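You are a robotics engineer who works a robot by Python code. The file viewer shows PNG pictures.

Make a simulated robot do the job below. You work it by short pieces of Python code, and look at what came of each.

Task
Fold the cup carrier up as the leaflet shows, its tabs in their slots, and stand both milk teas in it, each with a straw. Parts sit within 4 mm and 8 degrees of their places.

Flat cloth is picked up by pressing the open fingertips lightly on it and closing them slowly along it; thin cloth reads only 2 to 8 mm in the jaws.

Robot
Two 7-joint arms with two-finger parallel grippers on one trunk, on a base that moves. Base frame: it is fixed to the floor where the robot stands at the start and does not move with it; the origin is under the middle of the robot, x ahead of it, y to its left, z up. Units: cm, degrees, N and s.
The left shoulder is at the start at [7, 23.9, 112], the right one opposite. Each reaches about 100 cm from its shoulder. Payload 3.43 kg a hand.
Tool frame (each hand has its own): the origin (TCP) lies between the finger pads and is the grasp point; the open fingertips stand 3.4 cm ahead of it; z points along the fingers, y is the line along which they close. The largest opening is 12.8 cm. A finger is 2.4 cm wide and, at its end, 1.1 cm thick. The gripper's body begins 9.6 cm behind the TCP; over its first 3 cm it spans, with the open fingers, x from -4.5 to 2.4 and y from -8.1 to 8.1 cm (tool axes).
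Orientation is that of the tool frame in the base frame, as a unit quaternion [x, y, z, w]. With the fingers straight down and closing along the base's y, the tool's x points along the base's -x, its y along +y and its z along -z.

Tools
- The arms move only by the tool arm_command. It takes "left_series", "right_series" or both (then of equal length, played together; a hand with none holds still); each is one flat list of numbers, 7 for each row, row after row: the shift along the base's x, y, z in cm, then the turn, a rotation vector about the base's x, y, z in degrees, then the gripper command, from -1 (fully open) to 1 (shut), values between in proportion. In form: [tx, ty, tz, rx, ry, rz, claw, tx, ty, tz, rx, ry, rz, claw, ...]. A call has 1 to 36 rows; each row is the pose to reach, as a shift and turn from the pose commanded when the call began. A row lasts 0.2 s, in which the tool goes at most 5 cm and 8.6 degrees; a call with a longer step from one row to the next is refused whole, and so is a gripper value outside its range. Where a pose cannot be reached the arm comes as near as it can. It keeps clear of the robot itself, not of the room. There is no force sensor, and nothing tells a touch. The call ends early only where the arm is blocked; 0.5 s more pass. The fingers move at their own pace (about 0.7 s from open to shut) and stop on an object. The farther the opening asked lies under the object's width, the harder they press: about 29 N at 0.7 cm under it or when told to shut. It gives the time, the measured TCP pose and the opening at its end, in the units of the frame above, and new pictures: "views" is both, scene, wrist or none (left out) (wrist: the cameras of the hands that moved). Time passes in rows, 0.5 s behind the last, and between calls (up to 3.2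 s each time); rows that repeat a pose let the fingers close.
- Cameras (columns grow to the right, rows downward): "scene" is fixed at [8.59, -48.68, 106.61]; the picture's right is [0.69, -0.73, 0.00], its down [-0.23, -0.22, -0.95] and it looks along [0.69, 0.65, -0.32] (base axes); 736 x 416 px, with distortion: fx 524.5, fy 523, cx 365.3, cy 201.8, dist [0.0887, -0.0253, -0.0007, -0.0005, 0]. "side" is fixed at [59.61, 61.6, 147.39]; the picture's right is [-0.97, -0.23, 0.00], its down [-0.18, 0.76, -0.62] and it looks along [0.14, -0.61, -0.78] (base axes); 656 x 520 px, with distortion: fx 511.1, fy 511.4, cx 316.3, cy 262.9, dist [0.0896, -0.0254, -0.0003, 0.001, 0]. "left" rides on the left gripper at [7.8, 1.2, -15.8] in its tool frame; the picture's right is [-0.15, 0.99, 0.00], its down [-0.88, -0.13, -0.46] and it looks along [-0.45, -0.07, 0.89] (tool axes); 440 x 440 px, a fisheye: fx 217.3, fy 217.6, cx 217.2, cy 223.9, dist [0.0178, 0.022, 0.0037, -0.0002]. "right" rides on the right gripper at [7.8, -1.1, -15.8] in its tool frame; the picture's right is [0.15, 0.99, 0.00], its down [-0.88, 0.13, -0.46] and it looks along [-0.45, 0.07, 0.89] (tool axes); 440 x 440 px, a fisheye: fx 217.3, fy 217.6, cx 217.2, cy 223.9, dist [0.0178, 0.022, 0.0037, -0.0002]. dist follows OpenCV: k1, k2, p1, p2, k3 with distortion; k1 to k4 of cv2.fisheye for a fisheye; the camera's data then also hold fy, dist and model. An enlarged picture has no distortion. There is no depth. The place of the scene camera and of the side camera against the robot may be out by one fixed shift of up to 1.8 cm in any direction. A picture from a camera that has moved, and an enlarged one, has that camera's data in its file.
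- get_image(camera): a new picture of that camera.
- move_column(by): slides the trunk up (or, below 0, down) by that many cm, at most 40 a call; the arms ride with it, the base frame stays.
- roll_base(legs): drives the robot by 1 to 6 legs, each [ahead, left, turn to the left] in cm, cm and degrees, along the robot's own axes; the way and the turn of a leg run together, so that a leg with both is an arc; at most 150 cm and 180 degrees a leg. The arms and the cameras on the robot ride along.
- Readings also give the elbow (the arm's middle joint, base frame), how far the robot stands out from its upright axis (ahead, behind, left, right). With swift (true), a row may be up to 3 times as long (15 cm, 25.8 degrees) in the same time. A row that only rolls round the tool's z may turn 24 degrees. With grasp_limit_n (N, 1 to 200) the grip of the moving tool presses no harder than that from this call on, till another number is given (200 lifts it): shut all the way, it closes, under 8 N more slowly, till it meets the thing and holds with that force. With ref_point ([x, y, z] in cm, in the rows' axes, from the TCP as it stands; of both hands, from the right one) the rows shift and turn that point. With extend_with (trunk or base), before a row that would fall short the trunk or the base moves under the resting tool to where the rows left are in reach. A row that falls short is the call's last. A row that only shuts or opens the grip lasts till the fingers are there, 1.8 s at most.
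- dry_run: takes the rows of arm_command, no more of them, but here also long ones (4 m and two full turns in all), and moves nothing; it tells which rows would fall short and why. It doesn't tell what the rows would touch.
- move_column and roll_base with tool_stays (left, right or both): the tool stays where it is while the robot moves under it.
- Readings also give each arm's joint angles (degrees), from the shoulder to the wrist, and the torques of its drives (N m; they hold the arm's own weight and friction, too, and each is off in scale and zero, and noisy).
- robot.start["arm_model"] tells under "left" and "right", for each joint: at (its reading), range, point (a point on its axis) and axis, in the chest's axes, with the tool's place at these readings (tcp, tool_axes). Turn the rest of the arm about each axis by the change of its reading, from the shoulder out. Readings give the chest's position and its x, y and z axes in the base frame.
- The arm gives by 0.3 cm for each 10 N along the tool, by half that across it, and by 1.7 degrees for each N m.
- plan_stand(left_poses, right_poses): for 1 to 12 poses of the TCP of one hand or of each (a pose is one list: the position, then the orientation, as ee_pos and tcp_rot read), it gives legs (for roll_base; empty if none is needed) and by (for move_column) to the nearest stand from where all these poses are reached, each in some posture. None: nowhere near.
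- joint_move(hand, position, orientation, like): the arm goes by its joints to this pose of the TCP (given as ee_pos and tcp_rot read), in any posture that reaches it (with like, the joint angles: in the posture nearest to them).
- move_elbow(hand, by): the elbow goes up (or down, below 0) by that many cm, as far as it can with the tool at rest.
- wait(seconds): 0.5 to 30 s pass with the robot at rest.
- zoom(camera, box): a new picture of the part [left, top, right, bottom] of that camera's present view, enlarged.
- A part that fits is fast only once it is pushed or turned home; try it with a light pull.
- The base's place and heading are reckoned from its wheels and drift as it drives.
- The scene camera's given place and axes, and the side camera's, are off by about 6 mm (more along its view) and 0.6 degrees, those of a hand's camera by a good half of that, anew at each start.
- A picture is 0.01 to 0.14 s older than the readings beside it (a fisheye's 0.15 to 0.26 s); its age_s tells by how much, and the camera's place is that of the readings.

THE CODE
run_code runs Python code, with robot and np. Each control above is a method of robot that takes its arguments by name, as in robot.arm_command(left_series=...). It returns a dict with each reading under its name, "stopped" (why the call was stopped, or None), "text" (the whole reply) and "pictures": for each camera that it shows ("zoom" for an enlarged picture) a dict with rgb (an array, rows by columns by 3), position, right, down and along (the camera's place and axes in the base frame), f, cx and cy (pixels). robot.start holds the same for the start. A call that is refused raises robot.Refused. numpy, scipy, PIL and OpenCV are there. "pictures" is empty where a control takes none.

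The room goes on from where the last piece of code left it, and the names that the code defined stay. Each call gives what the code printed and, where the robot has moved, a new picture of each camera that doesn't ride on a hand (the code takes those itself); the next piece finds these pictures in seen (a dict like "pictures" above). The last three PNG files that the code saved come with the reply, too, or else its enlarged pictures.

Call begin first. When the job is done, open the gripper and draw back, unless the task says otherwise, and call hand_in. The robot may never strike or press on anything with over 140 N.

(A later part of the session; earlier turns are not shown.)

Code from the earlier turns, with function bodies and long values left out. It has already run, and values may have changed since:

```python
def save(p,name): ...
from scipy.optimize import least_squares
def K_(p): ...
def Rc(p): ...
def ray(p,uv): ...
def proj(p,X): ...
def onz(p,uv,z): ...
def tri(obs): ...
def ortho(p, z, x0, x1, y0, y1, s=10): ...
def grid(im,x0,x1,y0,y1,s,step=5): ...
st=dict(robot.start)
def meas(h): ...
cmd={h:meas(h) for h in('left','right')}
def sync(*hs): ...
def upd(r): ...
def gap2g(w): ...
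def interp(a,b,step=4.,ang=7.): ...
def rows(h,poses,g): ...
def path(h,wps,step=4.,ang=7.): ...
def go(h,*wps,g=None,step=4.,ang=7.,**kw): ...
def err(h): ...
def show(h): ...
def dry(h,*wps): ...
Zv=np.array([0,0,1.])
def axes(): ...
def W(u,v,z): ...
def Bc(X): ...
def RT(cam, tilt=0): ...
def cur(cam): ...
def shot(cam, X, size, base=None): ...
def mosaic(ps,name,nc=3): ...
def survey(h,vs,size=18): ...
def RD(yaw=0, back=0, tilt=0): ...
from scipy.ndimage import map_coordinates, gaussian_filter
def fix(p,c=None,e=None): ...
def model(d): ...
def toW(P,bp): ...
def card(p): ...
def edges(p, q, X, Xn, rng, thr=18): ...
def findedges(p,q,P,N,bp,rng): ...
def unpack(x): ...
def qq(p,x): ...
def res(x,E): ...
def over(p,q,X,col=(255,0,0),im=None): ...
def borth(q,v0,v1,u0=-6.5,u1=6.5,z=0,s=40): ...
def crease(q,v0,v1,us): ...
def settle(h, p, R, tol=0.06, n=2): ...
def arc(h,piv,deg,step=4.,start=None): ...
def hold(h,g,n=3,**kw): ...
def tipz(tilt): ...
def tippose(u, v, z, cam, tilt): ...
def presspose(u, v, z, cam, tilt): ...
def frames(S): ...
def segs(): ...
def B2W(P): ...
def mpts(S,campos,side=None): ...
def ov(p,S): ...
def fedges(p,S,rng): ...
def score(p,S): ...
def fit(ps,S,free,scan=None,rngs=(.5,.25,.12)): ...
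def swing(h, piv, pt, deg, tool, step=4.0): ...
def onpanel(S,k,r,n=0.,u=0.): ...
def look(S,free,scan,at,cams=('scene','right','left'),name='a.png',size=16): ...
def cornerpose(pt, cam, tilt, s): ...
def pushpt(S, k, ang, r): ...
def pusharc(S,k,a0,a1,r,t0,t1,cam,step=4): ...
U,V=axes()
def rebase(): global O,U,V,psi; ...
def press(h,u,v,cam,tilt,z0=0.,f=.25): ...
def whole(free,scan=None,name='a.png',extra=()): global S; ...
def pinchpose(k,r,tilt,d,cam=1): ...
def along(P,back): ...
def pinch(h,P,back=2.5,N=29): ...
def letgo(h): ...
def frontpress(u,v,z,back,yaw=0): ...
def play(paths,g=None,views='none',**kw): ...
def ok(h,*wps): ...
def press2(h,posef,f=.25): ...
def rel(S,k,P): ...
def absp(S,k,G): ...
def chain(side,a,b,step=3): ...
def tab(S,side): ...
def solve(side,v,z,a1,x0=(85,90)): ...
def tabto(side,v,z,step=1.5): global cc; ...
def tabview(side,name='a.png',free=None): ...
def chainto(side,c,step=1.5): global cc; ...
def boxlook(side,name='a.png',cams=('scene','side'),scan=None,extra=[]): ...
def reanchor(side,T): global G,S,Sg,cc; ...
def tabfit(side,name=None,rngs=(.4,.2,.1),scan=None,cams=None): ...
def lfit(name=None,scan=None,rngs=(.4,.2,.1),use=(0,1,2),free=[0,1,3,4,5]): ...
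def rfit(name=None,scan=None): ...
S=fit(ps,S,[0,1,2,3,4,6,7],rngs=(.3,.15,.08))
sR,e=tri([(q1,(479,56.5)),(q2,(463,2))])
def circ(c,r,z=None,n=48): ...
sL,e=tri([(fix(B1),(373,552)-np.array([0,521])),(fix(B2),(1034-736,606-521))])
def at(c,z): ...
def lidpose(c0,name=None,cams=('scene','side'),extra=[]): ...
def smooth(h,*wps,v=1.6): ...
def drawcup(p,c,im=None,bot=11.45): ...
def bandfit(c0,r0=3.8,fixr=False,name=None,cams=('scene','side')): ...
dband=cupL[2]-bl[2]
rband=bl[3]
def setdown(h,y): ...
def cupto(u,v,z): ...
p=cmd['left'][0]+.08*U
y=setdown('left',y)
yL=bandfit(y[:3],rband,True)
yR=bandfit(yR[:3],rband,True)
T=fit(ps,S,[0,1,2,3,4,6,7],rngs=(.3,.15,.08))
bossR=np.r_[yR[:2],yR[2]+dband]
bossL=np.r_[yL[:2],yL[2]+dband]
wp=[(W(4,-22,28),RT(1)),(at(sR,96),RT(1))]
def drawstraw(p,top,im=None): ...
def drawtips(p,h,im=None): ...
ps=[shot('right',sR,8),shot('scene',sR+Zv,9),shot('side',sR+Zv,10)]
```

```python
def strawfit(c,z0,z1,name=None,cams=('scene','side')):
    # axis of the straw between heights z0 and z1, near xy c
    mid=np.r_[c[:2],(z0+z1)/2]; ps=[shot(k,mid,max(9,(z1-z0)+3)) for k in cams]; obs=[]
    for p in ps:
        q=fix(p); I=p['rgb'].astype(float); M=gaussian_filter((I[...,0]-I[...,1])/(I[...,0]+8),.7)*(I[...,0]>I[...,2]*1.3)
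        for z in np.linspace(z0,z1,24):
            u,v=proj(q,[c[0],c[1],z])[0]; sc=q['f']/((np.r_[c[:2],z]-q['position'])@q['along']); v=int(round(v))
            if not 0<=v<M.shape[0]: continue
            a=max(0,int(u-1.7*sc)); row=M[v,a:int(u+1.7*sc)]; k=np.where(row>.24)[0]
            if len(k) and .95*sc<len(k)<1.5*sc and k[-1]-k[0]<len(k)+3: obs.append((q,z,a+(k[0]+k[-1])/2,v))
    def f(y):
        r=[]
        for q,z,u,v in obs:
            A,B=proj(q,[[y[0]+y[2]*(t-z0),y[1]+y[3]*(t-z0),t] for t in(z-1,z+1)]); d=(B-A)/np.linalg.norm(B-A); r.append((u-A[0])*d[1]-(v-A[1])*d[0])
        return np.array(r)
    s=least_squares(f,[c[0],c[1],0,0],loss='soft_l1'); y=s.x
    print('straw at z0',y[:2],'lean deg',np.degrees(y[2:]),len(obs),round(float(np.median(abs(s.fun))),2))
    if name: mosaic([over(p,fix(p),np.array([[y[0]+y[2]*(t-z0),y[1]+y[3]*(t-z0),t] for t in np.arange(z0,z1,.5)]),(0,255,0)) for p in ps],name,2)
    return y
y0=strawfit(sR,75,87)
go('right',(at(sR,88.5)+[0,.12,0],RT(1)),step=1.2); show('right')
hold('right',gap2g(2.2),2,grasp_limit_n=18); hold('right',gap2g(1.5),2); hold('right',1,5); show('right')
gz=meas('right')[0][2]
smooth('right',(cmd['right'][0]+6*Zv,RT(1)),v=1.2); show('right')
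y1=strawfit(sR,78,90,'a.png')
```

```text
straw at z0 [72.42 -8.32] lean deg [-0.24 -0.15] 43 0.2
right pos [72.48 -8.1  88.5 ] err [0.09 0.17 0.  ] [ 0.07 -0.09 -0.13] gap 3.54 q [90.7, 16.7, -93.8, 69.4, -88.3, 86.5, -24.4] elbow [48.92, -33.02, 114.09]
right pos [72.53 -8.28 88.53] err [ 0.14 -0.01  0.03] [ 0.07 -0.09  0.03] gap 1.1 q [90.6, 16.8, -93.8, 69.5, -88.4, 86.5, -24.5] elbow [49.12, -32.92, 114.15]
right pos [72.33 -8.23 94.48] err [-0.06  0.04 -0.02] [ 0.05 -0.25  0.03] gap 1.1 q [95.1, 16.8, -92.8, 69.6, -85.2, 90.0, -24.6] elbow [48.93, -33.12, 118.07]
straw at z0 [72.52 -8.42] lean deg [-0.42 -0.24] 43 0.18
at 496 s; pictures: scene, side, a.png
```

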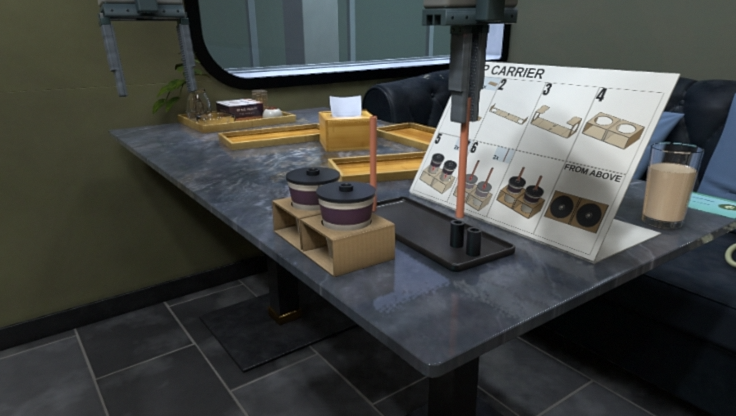

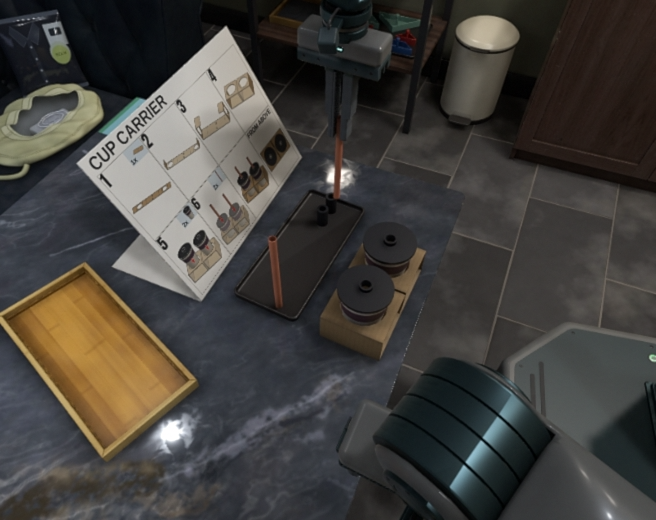

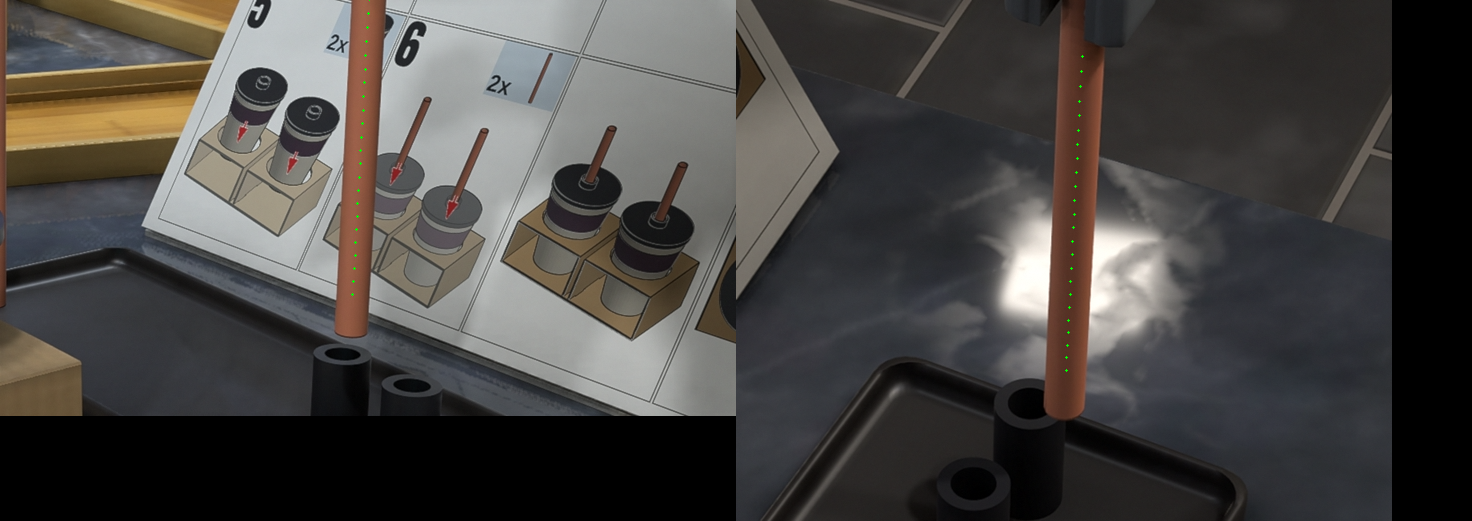

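```python
zt=bossR[2]+1.0+18.03
wp=[(at(sR,zt+.7),RT(1)),(at(bossR,zt+.7),RT(1)),(at(bossR,zt),RT(1))]; ok('right',*wp)
smooth('right',*wp,v=2.2); show('right')
y1=strawfit(bossR,83.3,95,'a.png'); print('off',y1[:2]-bossR[:2])
ps=[shot('scene',bossR+Zv,7),shot('side',bossR+Zv,8),shot('right',bossR,8)]
mosaic([drawcup(p,bossR) for p in ps],'b.png',2)
```

```text
right pos [ 60.74   4.22 100.73] err [-0.01 -0.06 -0.04] [ 0.07 -0.09 -0.13] gap 1.1 q [100.4, 9.6, -89.1, 85.4, -80.2, 93.1, -1.0] elbow [49.3, -27.86, 121.97]
straw at z0 [60.71  4.  ] lean deg [-0.27 -0.17] 38 0.14
off [-0.04 -0.28]
at 501 s; pictures: scene, side, a.png, b.png
```

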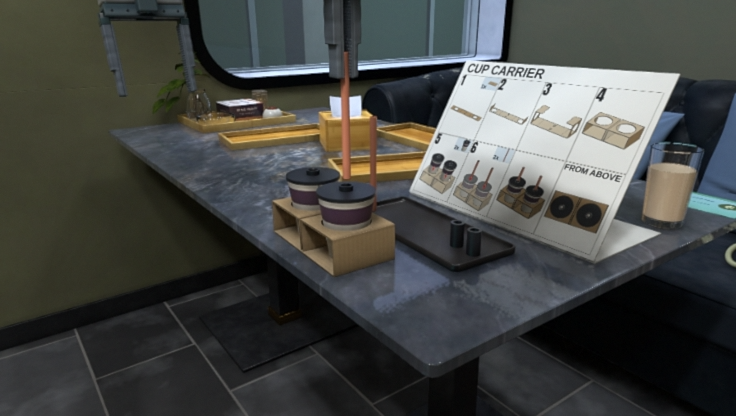

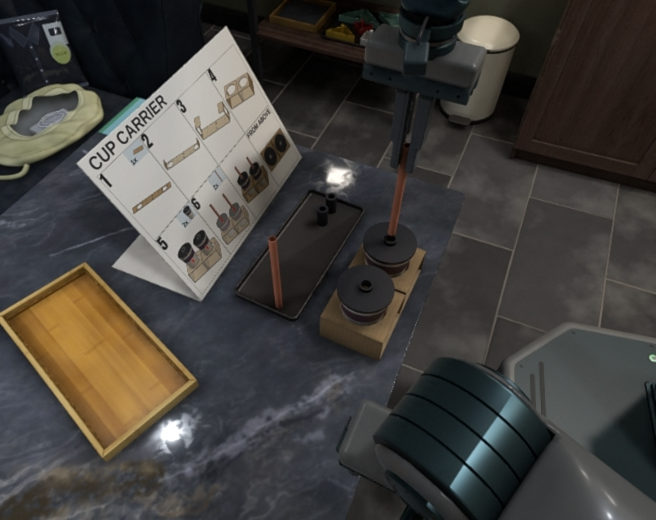

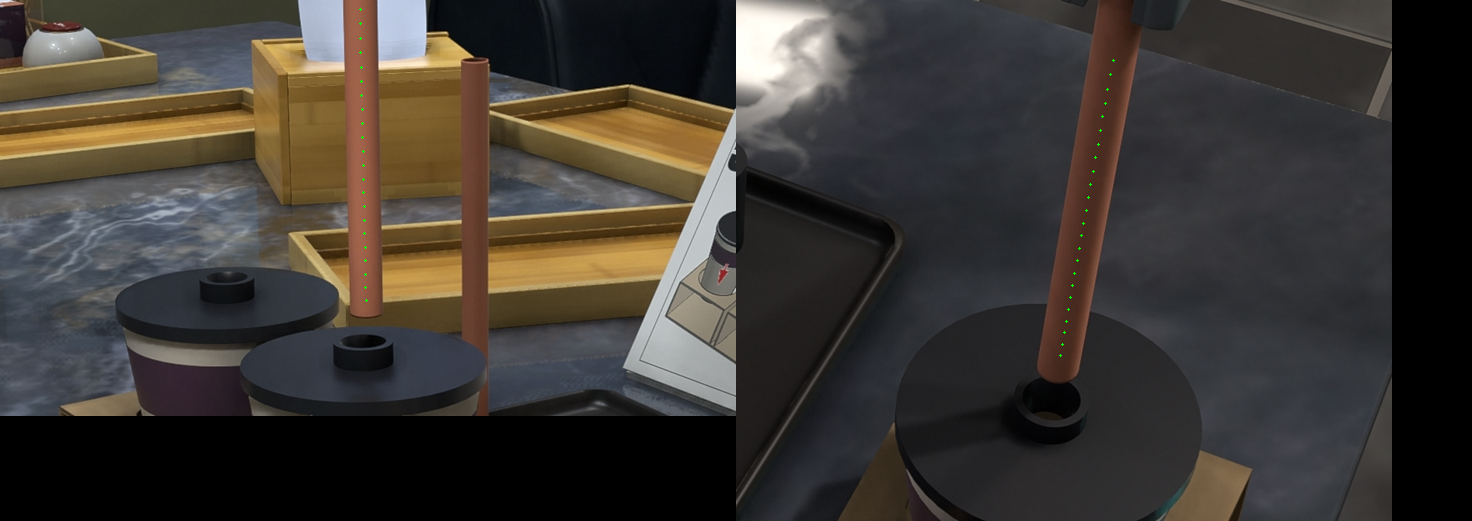

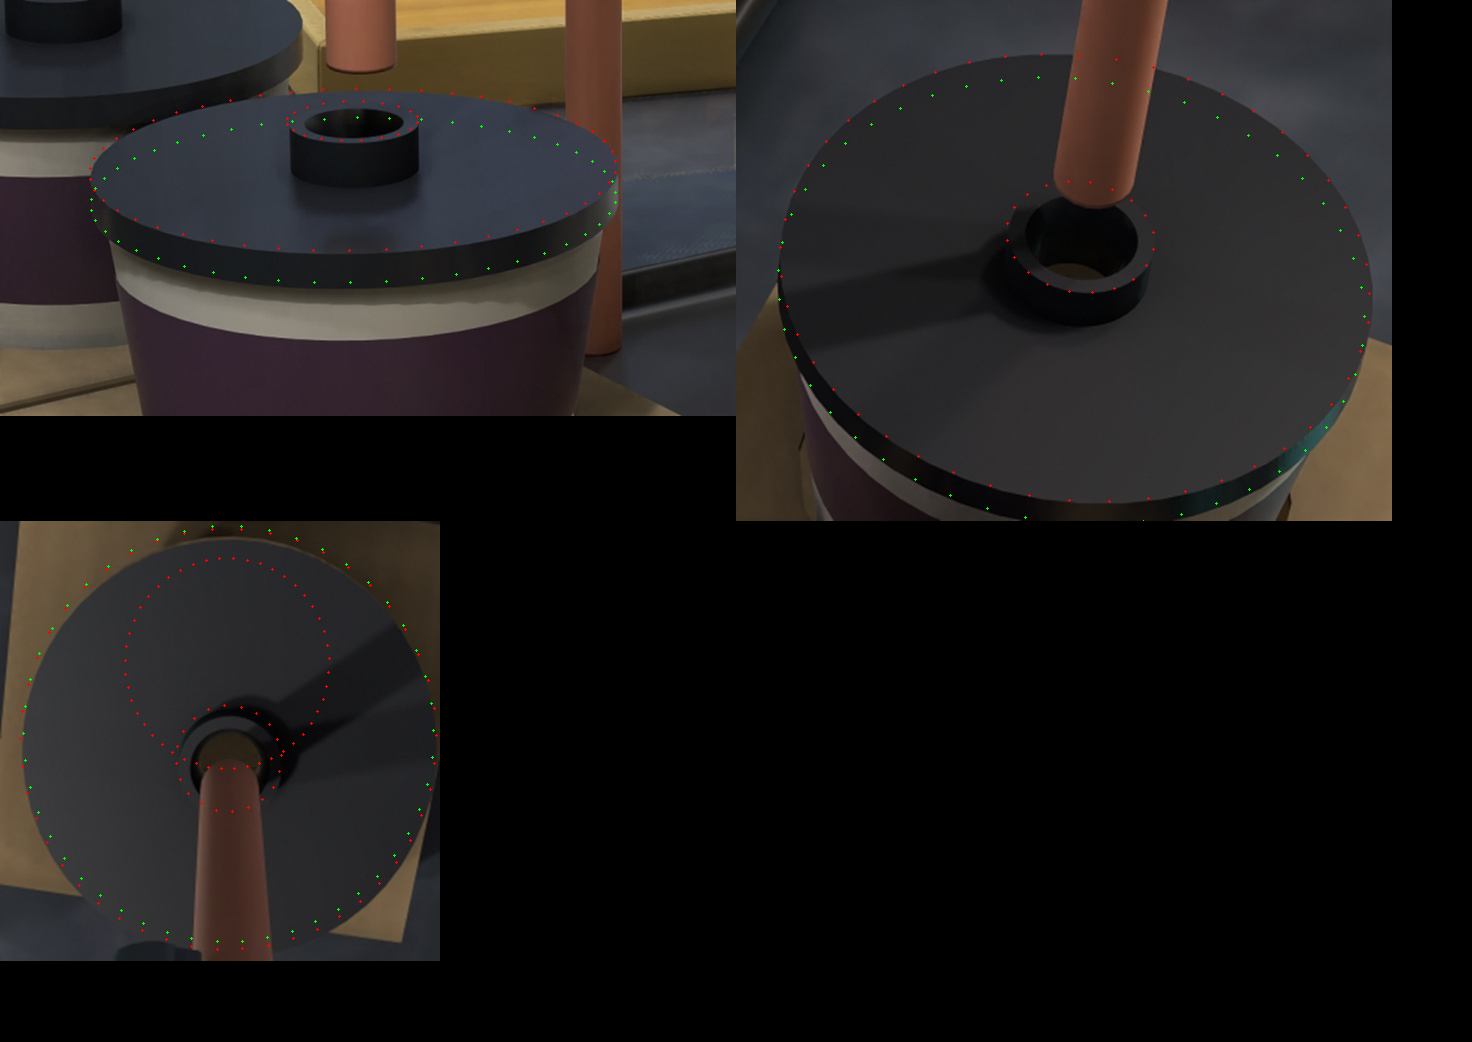

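```python
def align(h,boss,z0,z1,dz,n=2):
    for i in range(n):
        y=strawfit(boss,z0,z1); o=y[:2]-boss[:2]; print('off',o)
        if np.linalg.norm(o)<.07 and dz==0: break
        go(h,(cmd[h][0]-np.r_[o,dz],cmd[h][1]),step=.4); dz=0
    return o
align('right',bossR,83.2,95,.6,3)
for k in range(3):
    go('right',(cmd['right'][0]-1.1*Zv,RT(1)),step=.3); print(err('right')[0],st['right_joint torques'][:4])
y=strawfit(bossR,82.6,92); print(y[:2]-bossR[:2])
mosaic([shot('scene',bossR+5*Zv,22),shot('side',bossR+4*Zv,16),shot('right',meas('right')[0],10)],'a.png',2)
```

```text
straw at z0 [60.71  4.01] lean deg [-0.22 -0.16] 38 0.16
off [-0.04 -0.28]
straw at z0 [60.76  4.29] lean deg [-0.27 -0.19] 38 0.16
off [0. 0.]
[ 0.19 -0.08  0.11] [26.89, 1.59, 7.37, -1.52]
[ 0.09 -0.    0.05] [26.4, 0.67, 7.29, -0.98]
[ 0.02  0.05 -0.07] [26.7, 0.59, 7.65, -0.53]
straw at z0 [60.81  4.29] lean deg [-0.15  0.2 ] 35 0.19
[0.06 0.01]
at 506 s; pictures: scene, side, a.png
```

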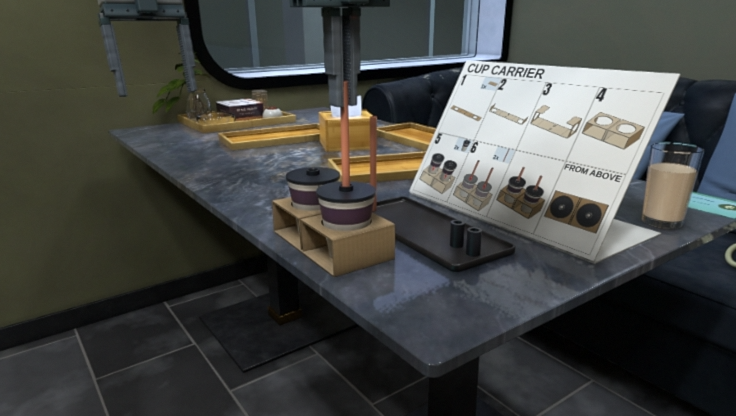

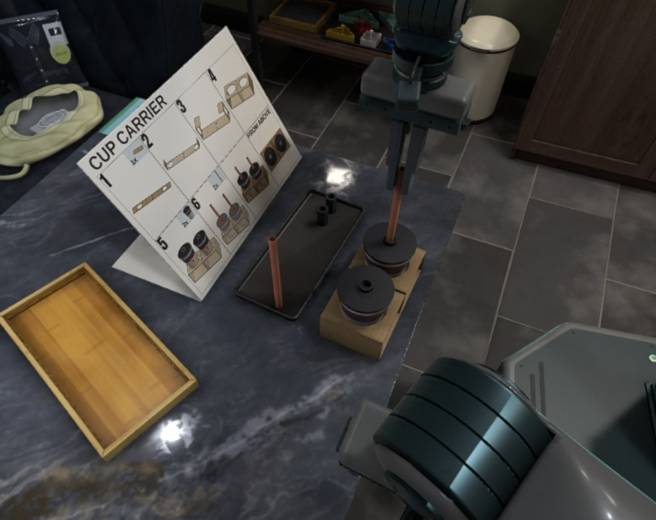

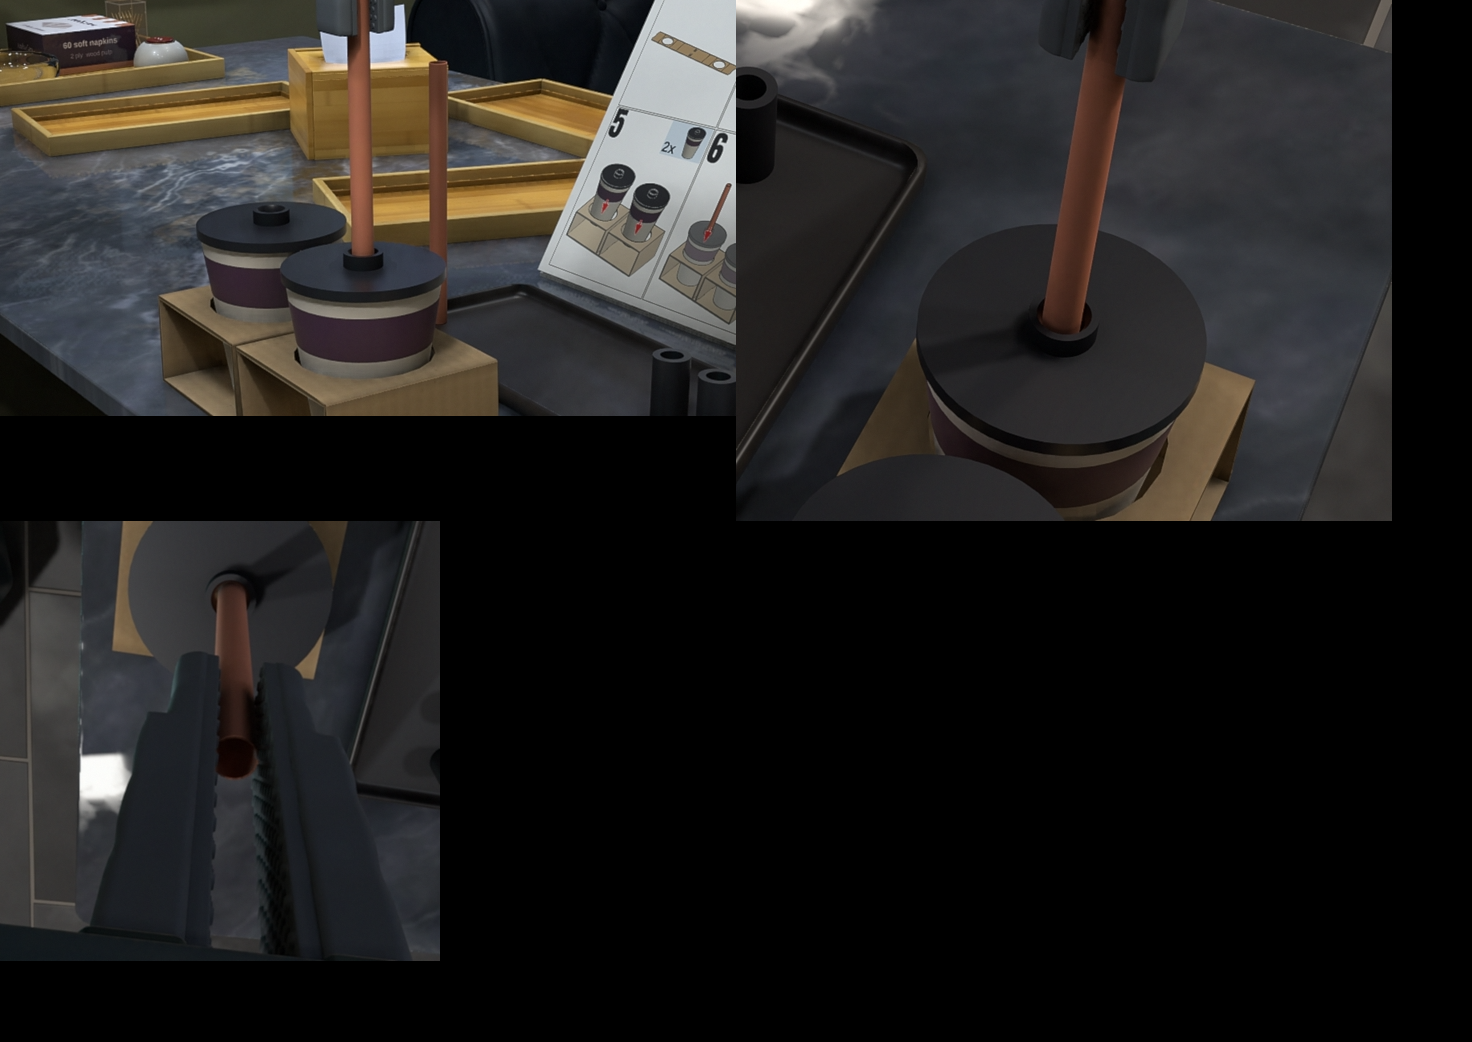

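```python
def topinhand(h):
    p=robot.zoom(camera=h,box=[180,200,260,280])['pictures']['zoom']; I=p['rgb'].astype(float)
    M=(I[...,0]>I[...,1]*1.45)&(I[...,0]>22); rows_=np.where(M.sum(1)>6)[0]
    return (rows_[-1] if len(rows_) else -1),p
def pushin(h,steps):
    t0,p0=topinhand(h); ims=[p0]
    for dz in steps:
        go(h,(cmd[h][0]-dz*Zv,cmd[h][1]),step=.35); t,p=topinhand(h); e=err(h)[0]
        print('tip z',round(meas(h)[0][2]-18.03,2),'err',e,'top row',t-t0,st[h+'_joint torques'][0])
        if abs(t-t0)>=4 or e[2]-ez>.28: break
    mosaic([p0,p],'b.png')
ez=0.0
pushin('right',[1,1,1,1,1,1,.7,.5,.4,.3,.25,.2,.2,.2,.2,.2])
mosaic([shot('scene',bossR+2*Zv,18),shot('side',bossR+2*Zv,16)],'a.png',2)
```

```text
tip z 77.82 err [ 0.05  0.07 -0.02] top row 0 26.45
tip z 76.97 err [0.13 0.04 0.13] top row 0 26.36
tip z 76.01 err [ 0.11 -0.05  0.17] top row 0 26.24
tip z 74.94 err [ 0.01 -0.09  0.1 ] top row 0 26.61
tip z 73.87 err [0.1  0.05 0.03] top row 0 26.36
tip z 72.79 err [-0.04 -0.12 -0.05] top row 0 26.88
tip z 72.22 err [0.   0.01 0.08] top row 0 26.94
tip z 71.51 err [-0.03  0.03 -0.13] top row 0 26.83
tip z 71.39 err [0.02 0.05 0.15] top row 0 27.51
tip z 71.04 err [0.14 0.03 0.1 ] top row 0 26.91
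tip z 70.81 err [0.07 0.07 0.12] top row 0 26.11
tip z 70.6 err [ 0.03 -0.01  0.11] top row 0 25.81
tip z 70.59 err [ 0.03 -0.01  0.3 ] top row 0 22.99
at 518 s; pictures: scene, side, b.png, a.png
```

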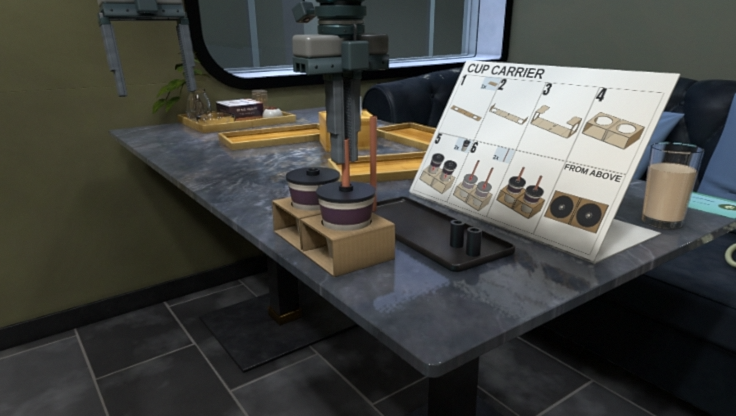

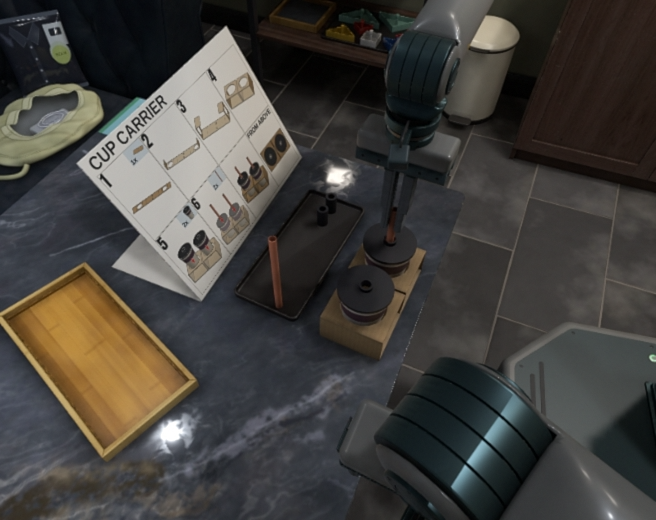

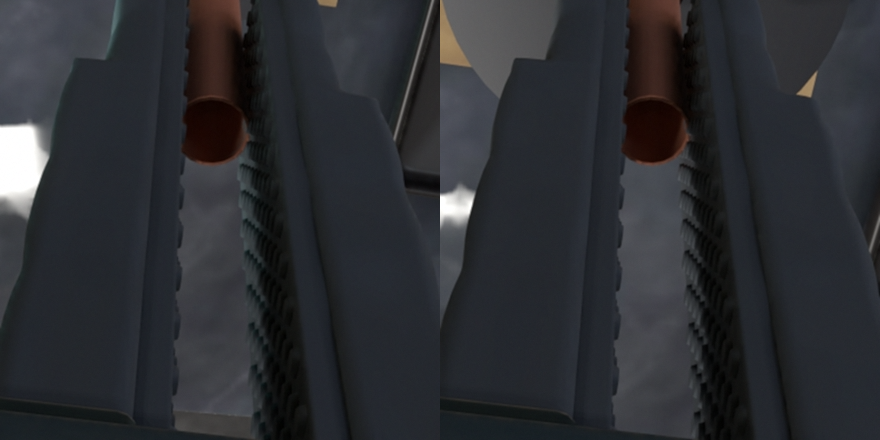

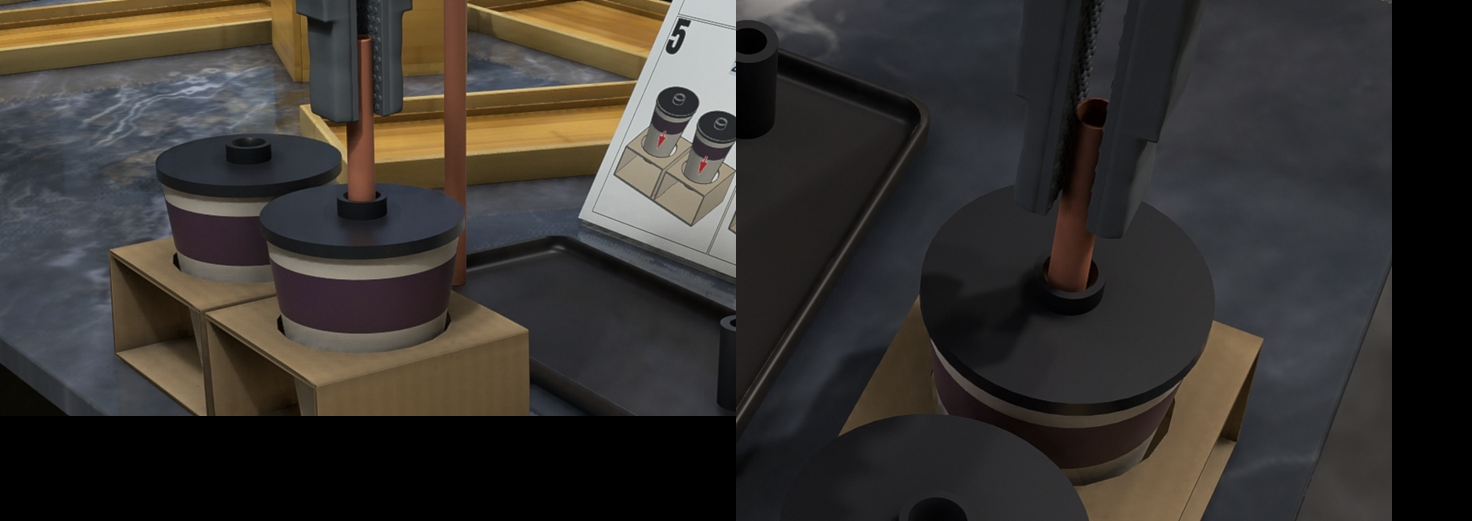

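```python
go('right',(cmd['right'][0]+.15*Zv,RT(1)))
hold('right',gap2g(3.6),3)
go('right',(cmd['right'][0]+8*Zv,RT(1)),step=1.5); sync('right')
go('right',(W(-6,-20,30),RT(1)),(W(-10,-36,32),RT(1)))
y=strawfit(bossR,82.6,87.8); print(y[:2]-bossR[:2])
y0=strawfit(sL,82.5,87.5)
wp=[(W(2,20,28),RT(1)),(at(sL,96),RT(1))]
ok('left',*wp,(at(sL,88.5),RT(1)),(at(sL,101.5),RT(1)),(at(bossL,101.5),RT(1)),(at(bossL,88),RT(1)))
go('left',*wp,g=gap2g(3.6)); sync('left')
go('left',(at(sL,93),RT(1)),step=1.5); show('left')
ps=[shot('left',sL,8),shot('scene',sL+Zv,9),shot('side',sL+Zv,10)]
mosaic([drawtips(p,'left',drawstraw(p,sL)) for p in ps],'a.png',2)
```

```text
straw at z0 [60.81  4.26] lean deg [-0.2  0. ] 39 0.14
[ 0.06 -0.03]
straw at z0 [77.8  14.52] lean deg [-0.18  0.08] 28 0.2
left pos [77.7  14.53 93.03] err [-0.1   0.06  0.03] [-0.09 -0.07  0.03] gap 3.61 q [96.7, 16.5, -99.8, 55.7, 99.6, -86.8, -64.4] elbow [48.93, 32.95, 117.95]
at 528 s; pictures: scene, side, a.png
```

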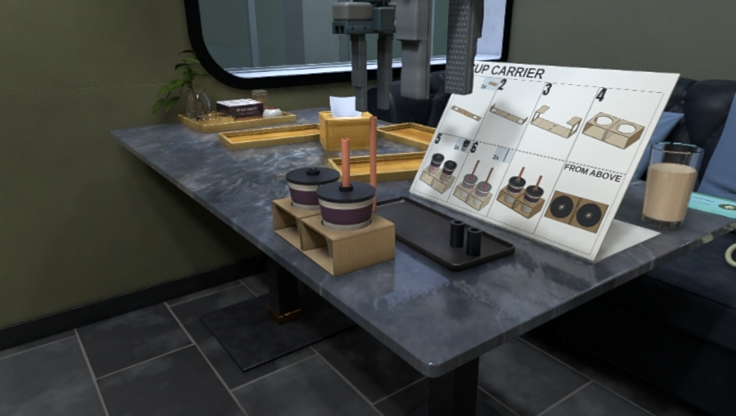

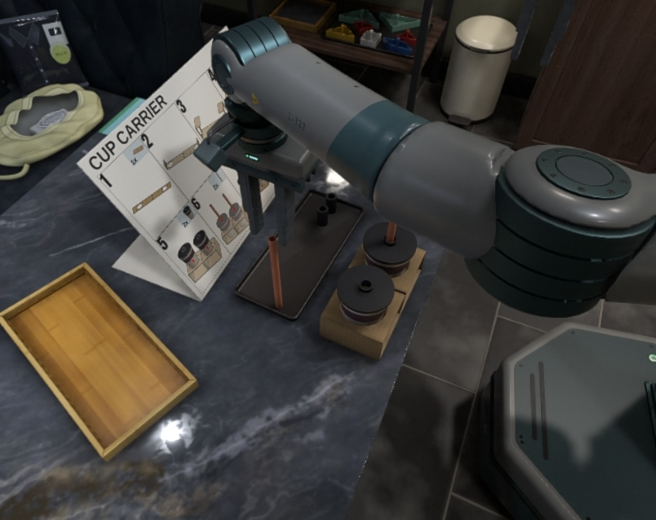

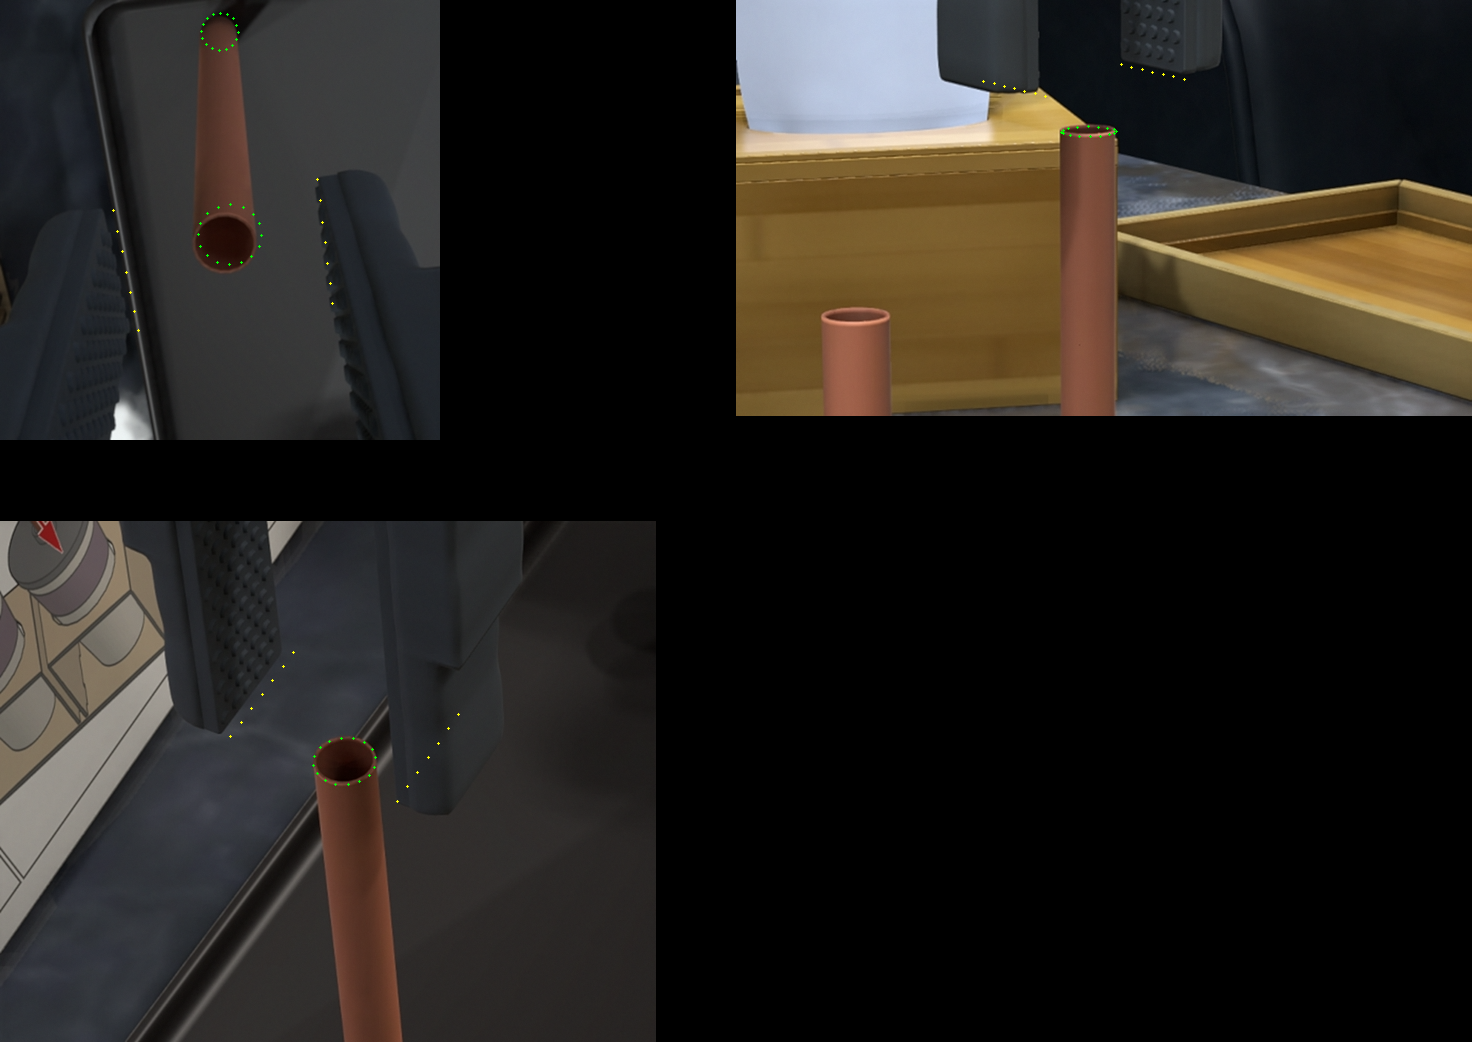

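```python
go('left',(at(sL,88.5)+[0,-.12,0],RT(1)),step=1.2); show('left')
hold('left',gap2g(2.2),2,grasp_limit_n=18); hold('left',gap2g(1.5),2); hold('left',1,5); show('left')
smooth('left',(cmd['left'][0]+6*Zv,RT(1)),v=1.2)
y1=strawfit(sL,82.5,90)
zt=bossL[2]+1.0+18.03
smooth('left',(at(sL,zt+.7),RT(1)),(at(bossL,zt+.7),RT(1)),(at(bossL,zt),RT(1)),v=2.2); show('left')
y1=strawfit(bossL,83.3,95,'a.png'); print('off',y1[:2]-bossL[:2])
ps=[shot('scene',bossL+Zv,7),shot('side',bossL+Zv,8),shot('left',bossL,8)]
mosaic([drawcup(p,bossL) for p in ps],'b.png',2)
```

```text
left pos [77.75 14.41 88.42] err [-0.05  0.06 -0.08] [-0.16  0.02  0.03] gap 3.61 q [93.0, 16.5, -99.6, 55.9, 97.2, -84.1, -63.9] elbow [48.97, 32.93, 115.31]
left pos [77.77 14.47 88.41] err [-0.03  0.12 -0.09] [0.18 0.14 0.12] gap 1.07 q [92.9, 16.3, -99.3, 55.5, 96.9, -84.4, -64.1] elbow [49.19, 32.99, 115.01]
straw at z0 [77.68 14.5 ] lean deg [-0.06 -0.27] 29 0.1
left pos [ 62.94  14.6  100.86] err [-0.12  0.04  0.09] [ 0.14 -0.18  0.12] gap 1.07 q [106.1, 30.6, -97.3, 94.2, 103.5, -90.0, -40.0] elbow [44.17, 43.15, 123.89]
straw at z0 [62.88 14.64] lean deg [-0.27 -0.26] 41 0.2
off [-0.17  0.08]
at 541 s; pictures: scene, side, a.png, b.png
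```

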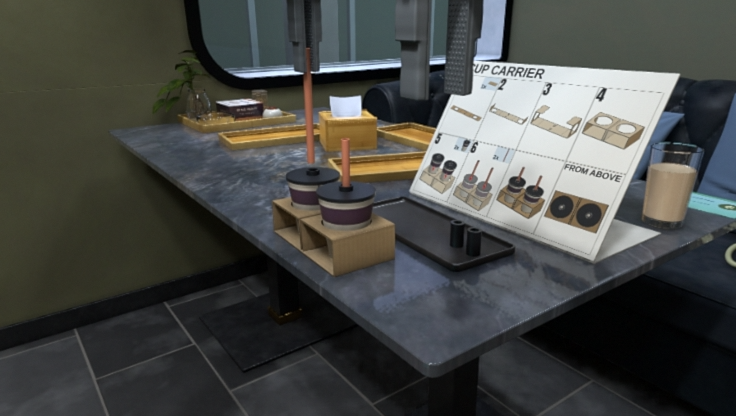

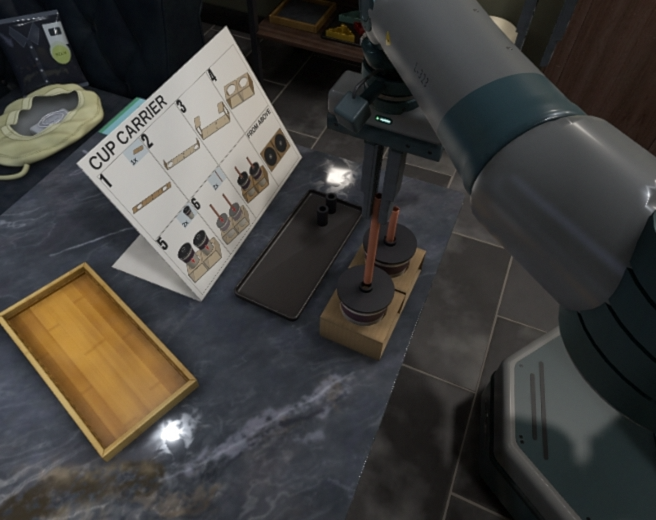

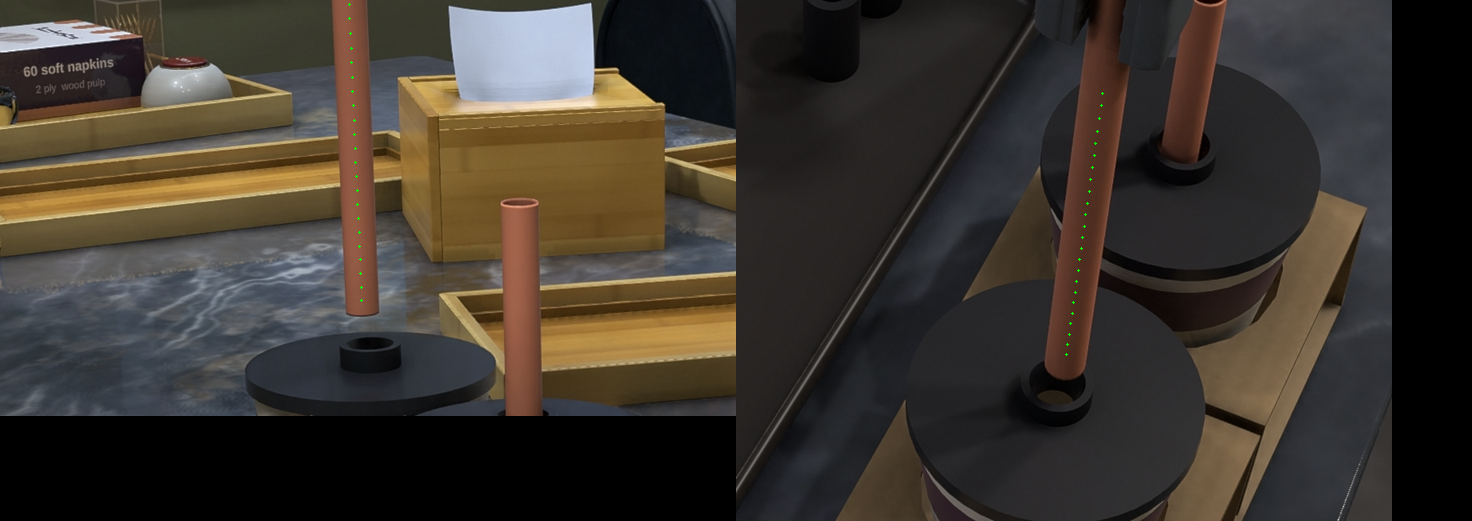

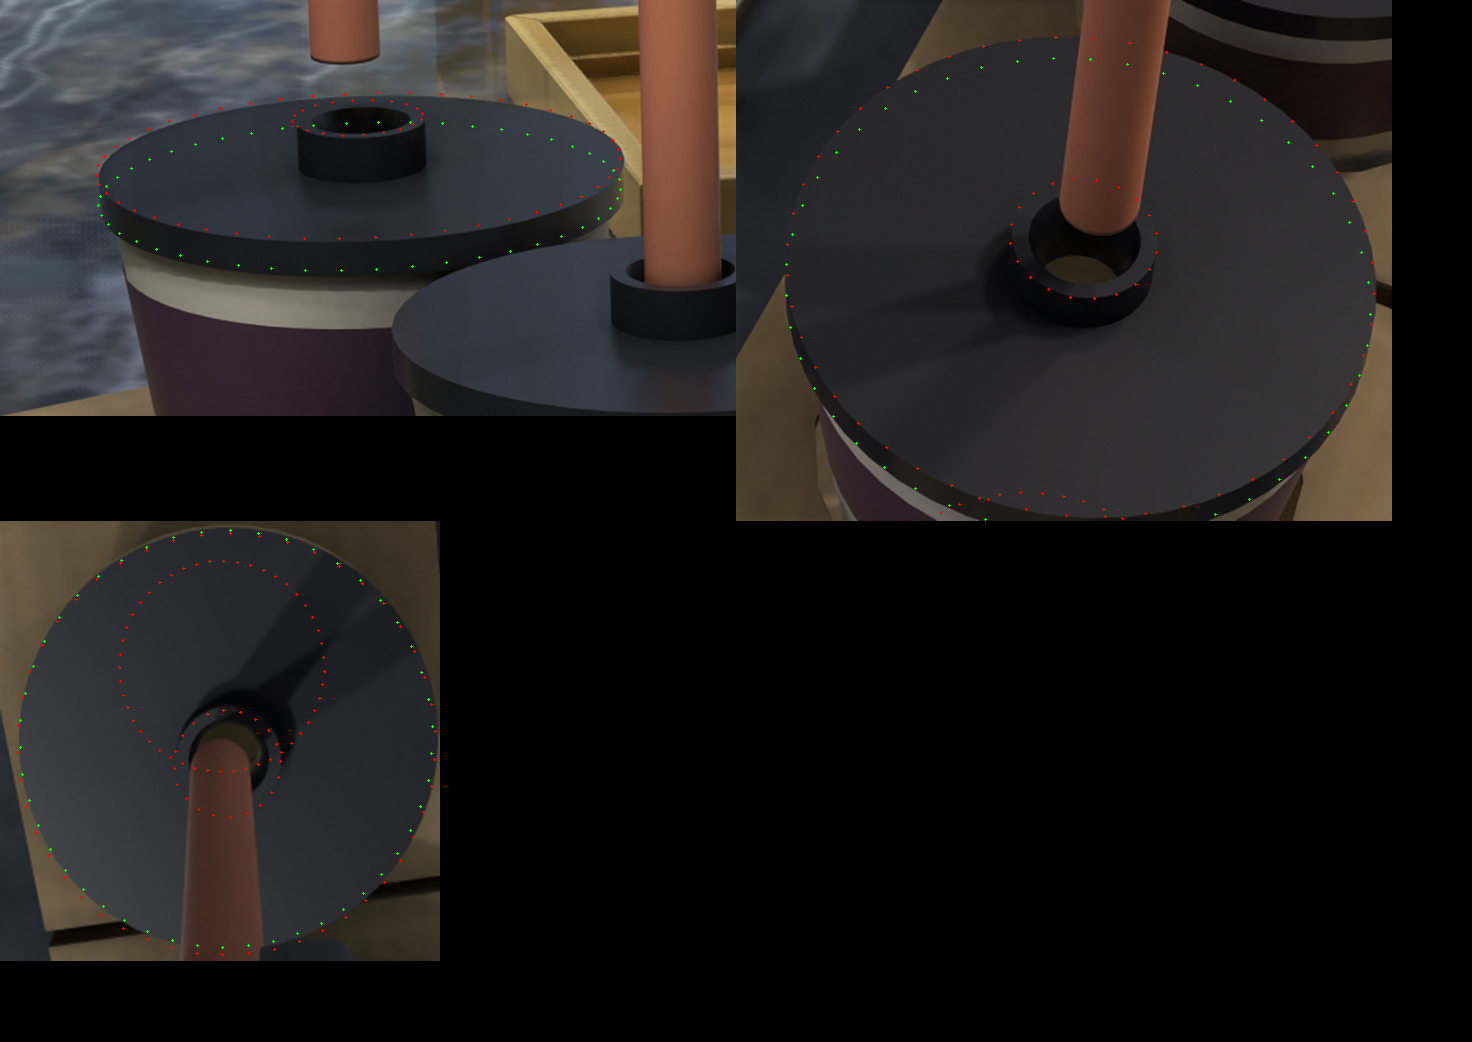

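```python
bossL[:2]+=[.02,-.04]
o=align('left',bossL,83.2,95,.6,3)
assert np.linalg.norm(o)<.14
for k in range(3):
    go('left',(cmd['left'][0]-1.1*Zv,RT(1)),step=.3); print(err('left')[0],st['left_joint torques'][:4])
y=strawfit(bossL,82.6,92); print(y[:2]-bossL[:2])
ez=.05
pushin('left',[1,1,1,1,1,1,.7,.5,.4,.3,.25,.2,.2,.2,.2,.2])
mosaic([shot('scene',bossL+2*Zv,18),shot('side',bossL+2*Zv,16)],'a.png',2)
```

```text
straw at z0 [62.89 14.64] lean deg [-0.28 -0.34] 41 0.24
off [-0.19  0.12]
straw at z0 [63.08 14.4 ] lean deg [-0.34 -0.09] 41 0.16
off [ 0.01 -0.12]
straw at z0 [63.05 14.58] lean deg [-0.11 -0.26] 41 0.18
off [-0.03  0.06]
[-0.22 -0.14 -0.17] [25.14, -2.41, 10.01, -3.03]
[-0.26 -0.08 -0.02] [25.09, -1.55, 10.06, -2.14]
[-0.14 -0.13 -0.03] [25.85, -1.78, 9.9, -2.83]
straw at z0 [63.11 14.57] lean deg [-0.   -0.34] 38 0.17
[0.03 0.05]
tip z 77.76 err [-0.12 -0.14 -0.08] top row 28 25.45
at 550 s; pictures: scene, side, b.png, a.png
```

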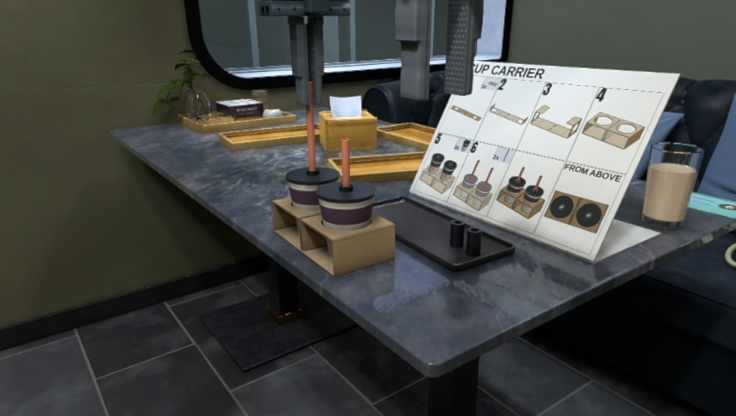

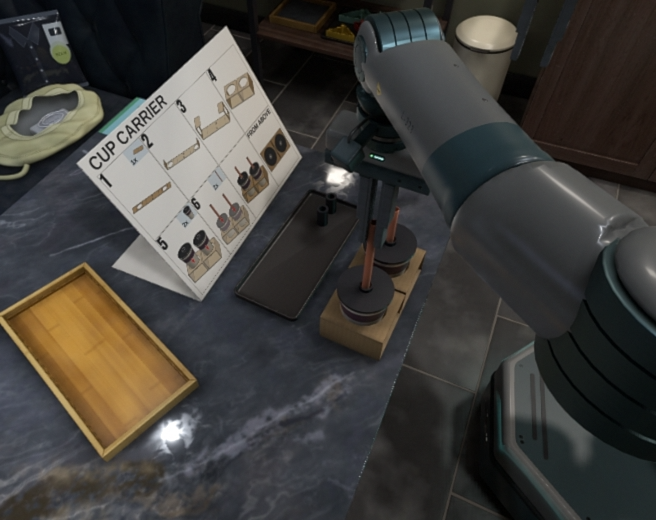

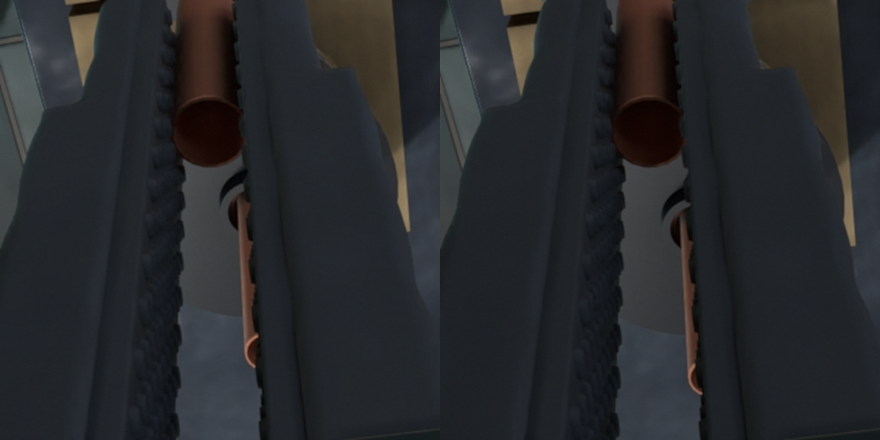

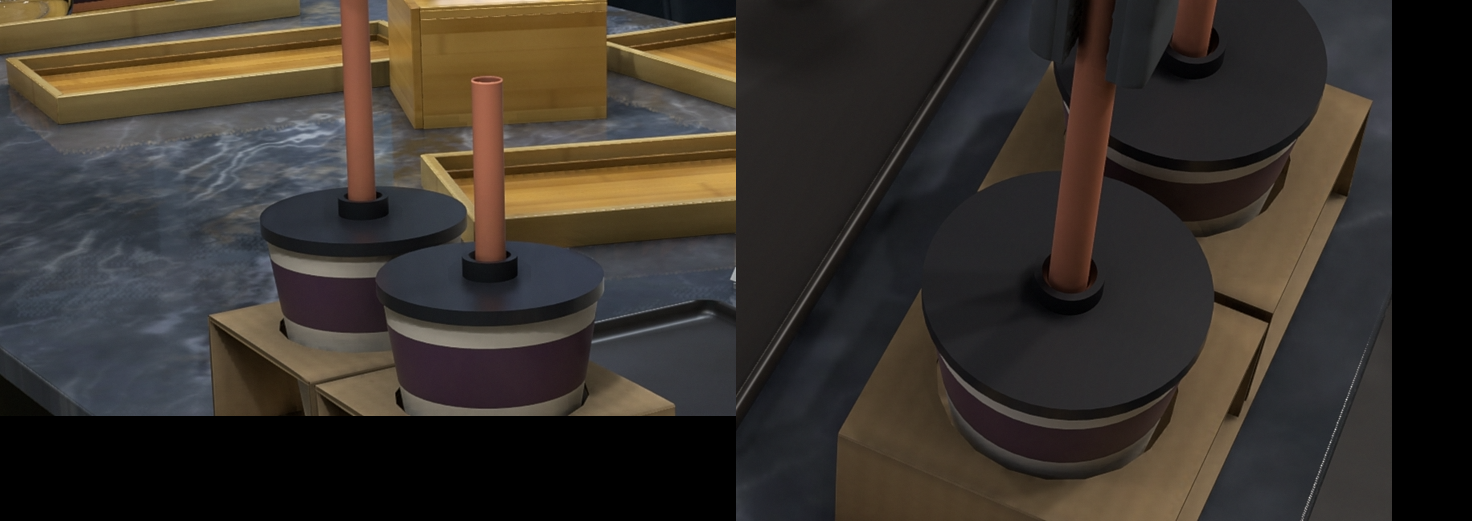

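```python
def topinhand(h):
    p=robot.zoom(camera=h,box=[180,200,260,280])['pictures']['zoom']; I=p['rgb'].astype(float)[:190,190:225]
    M=(I[...,0]>I[...,1]*1.45)&(I[...,0]>22); rows_=np.where(M.sum(1)>6)[0]
    return (rows_[-1] if len(rows_) else -1),p
ez=-.02
pushin('left',[1,1,1,1,1,.7,.5,.4,.3,.25,.2,.2,.2,.2,.2])
mosaic([shot('scene',bossL+2*Zv,18),shot('side',bossL+2*Zv,16)],'a.png',2)
```

```text
tip z 76.82 err [-0.06 -0.02 -0.02] top row 0 25.81
tip z 75.6 err [-0.24 -0.01 -0.24] top row 0 25.74
tip z 74.64 err [-0.15 -0.12 -0.2 ] top row 0 25.43
tip z 73.7 err [-0.14 -0.11 -0.14] top row 0 25.35
tip z 72.81 err [-0.15 -0.05 -0.03] top row 1 25.51
tip z 72.08 err [-0.02 -0.02 -0.06] top row 1 26.05
tip z 71.51 err [-0.06 -0.04 -0.13] top row 3 25.44
tip z 71.22 err [-0.06 -0.01 -0.02] top row 13 25.67
at 560 s; pictures: scene, side, b.png, a.png
```

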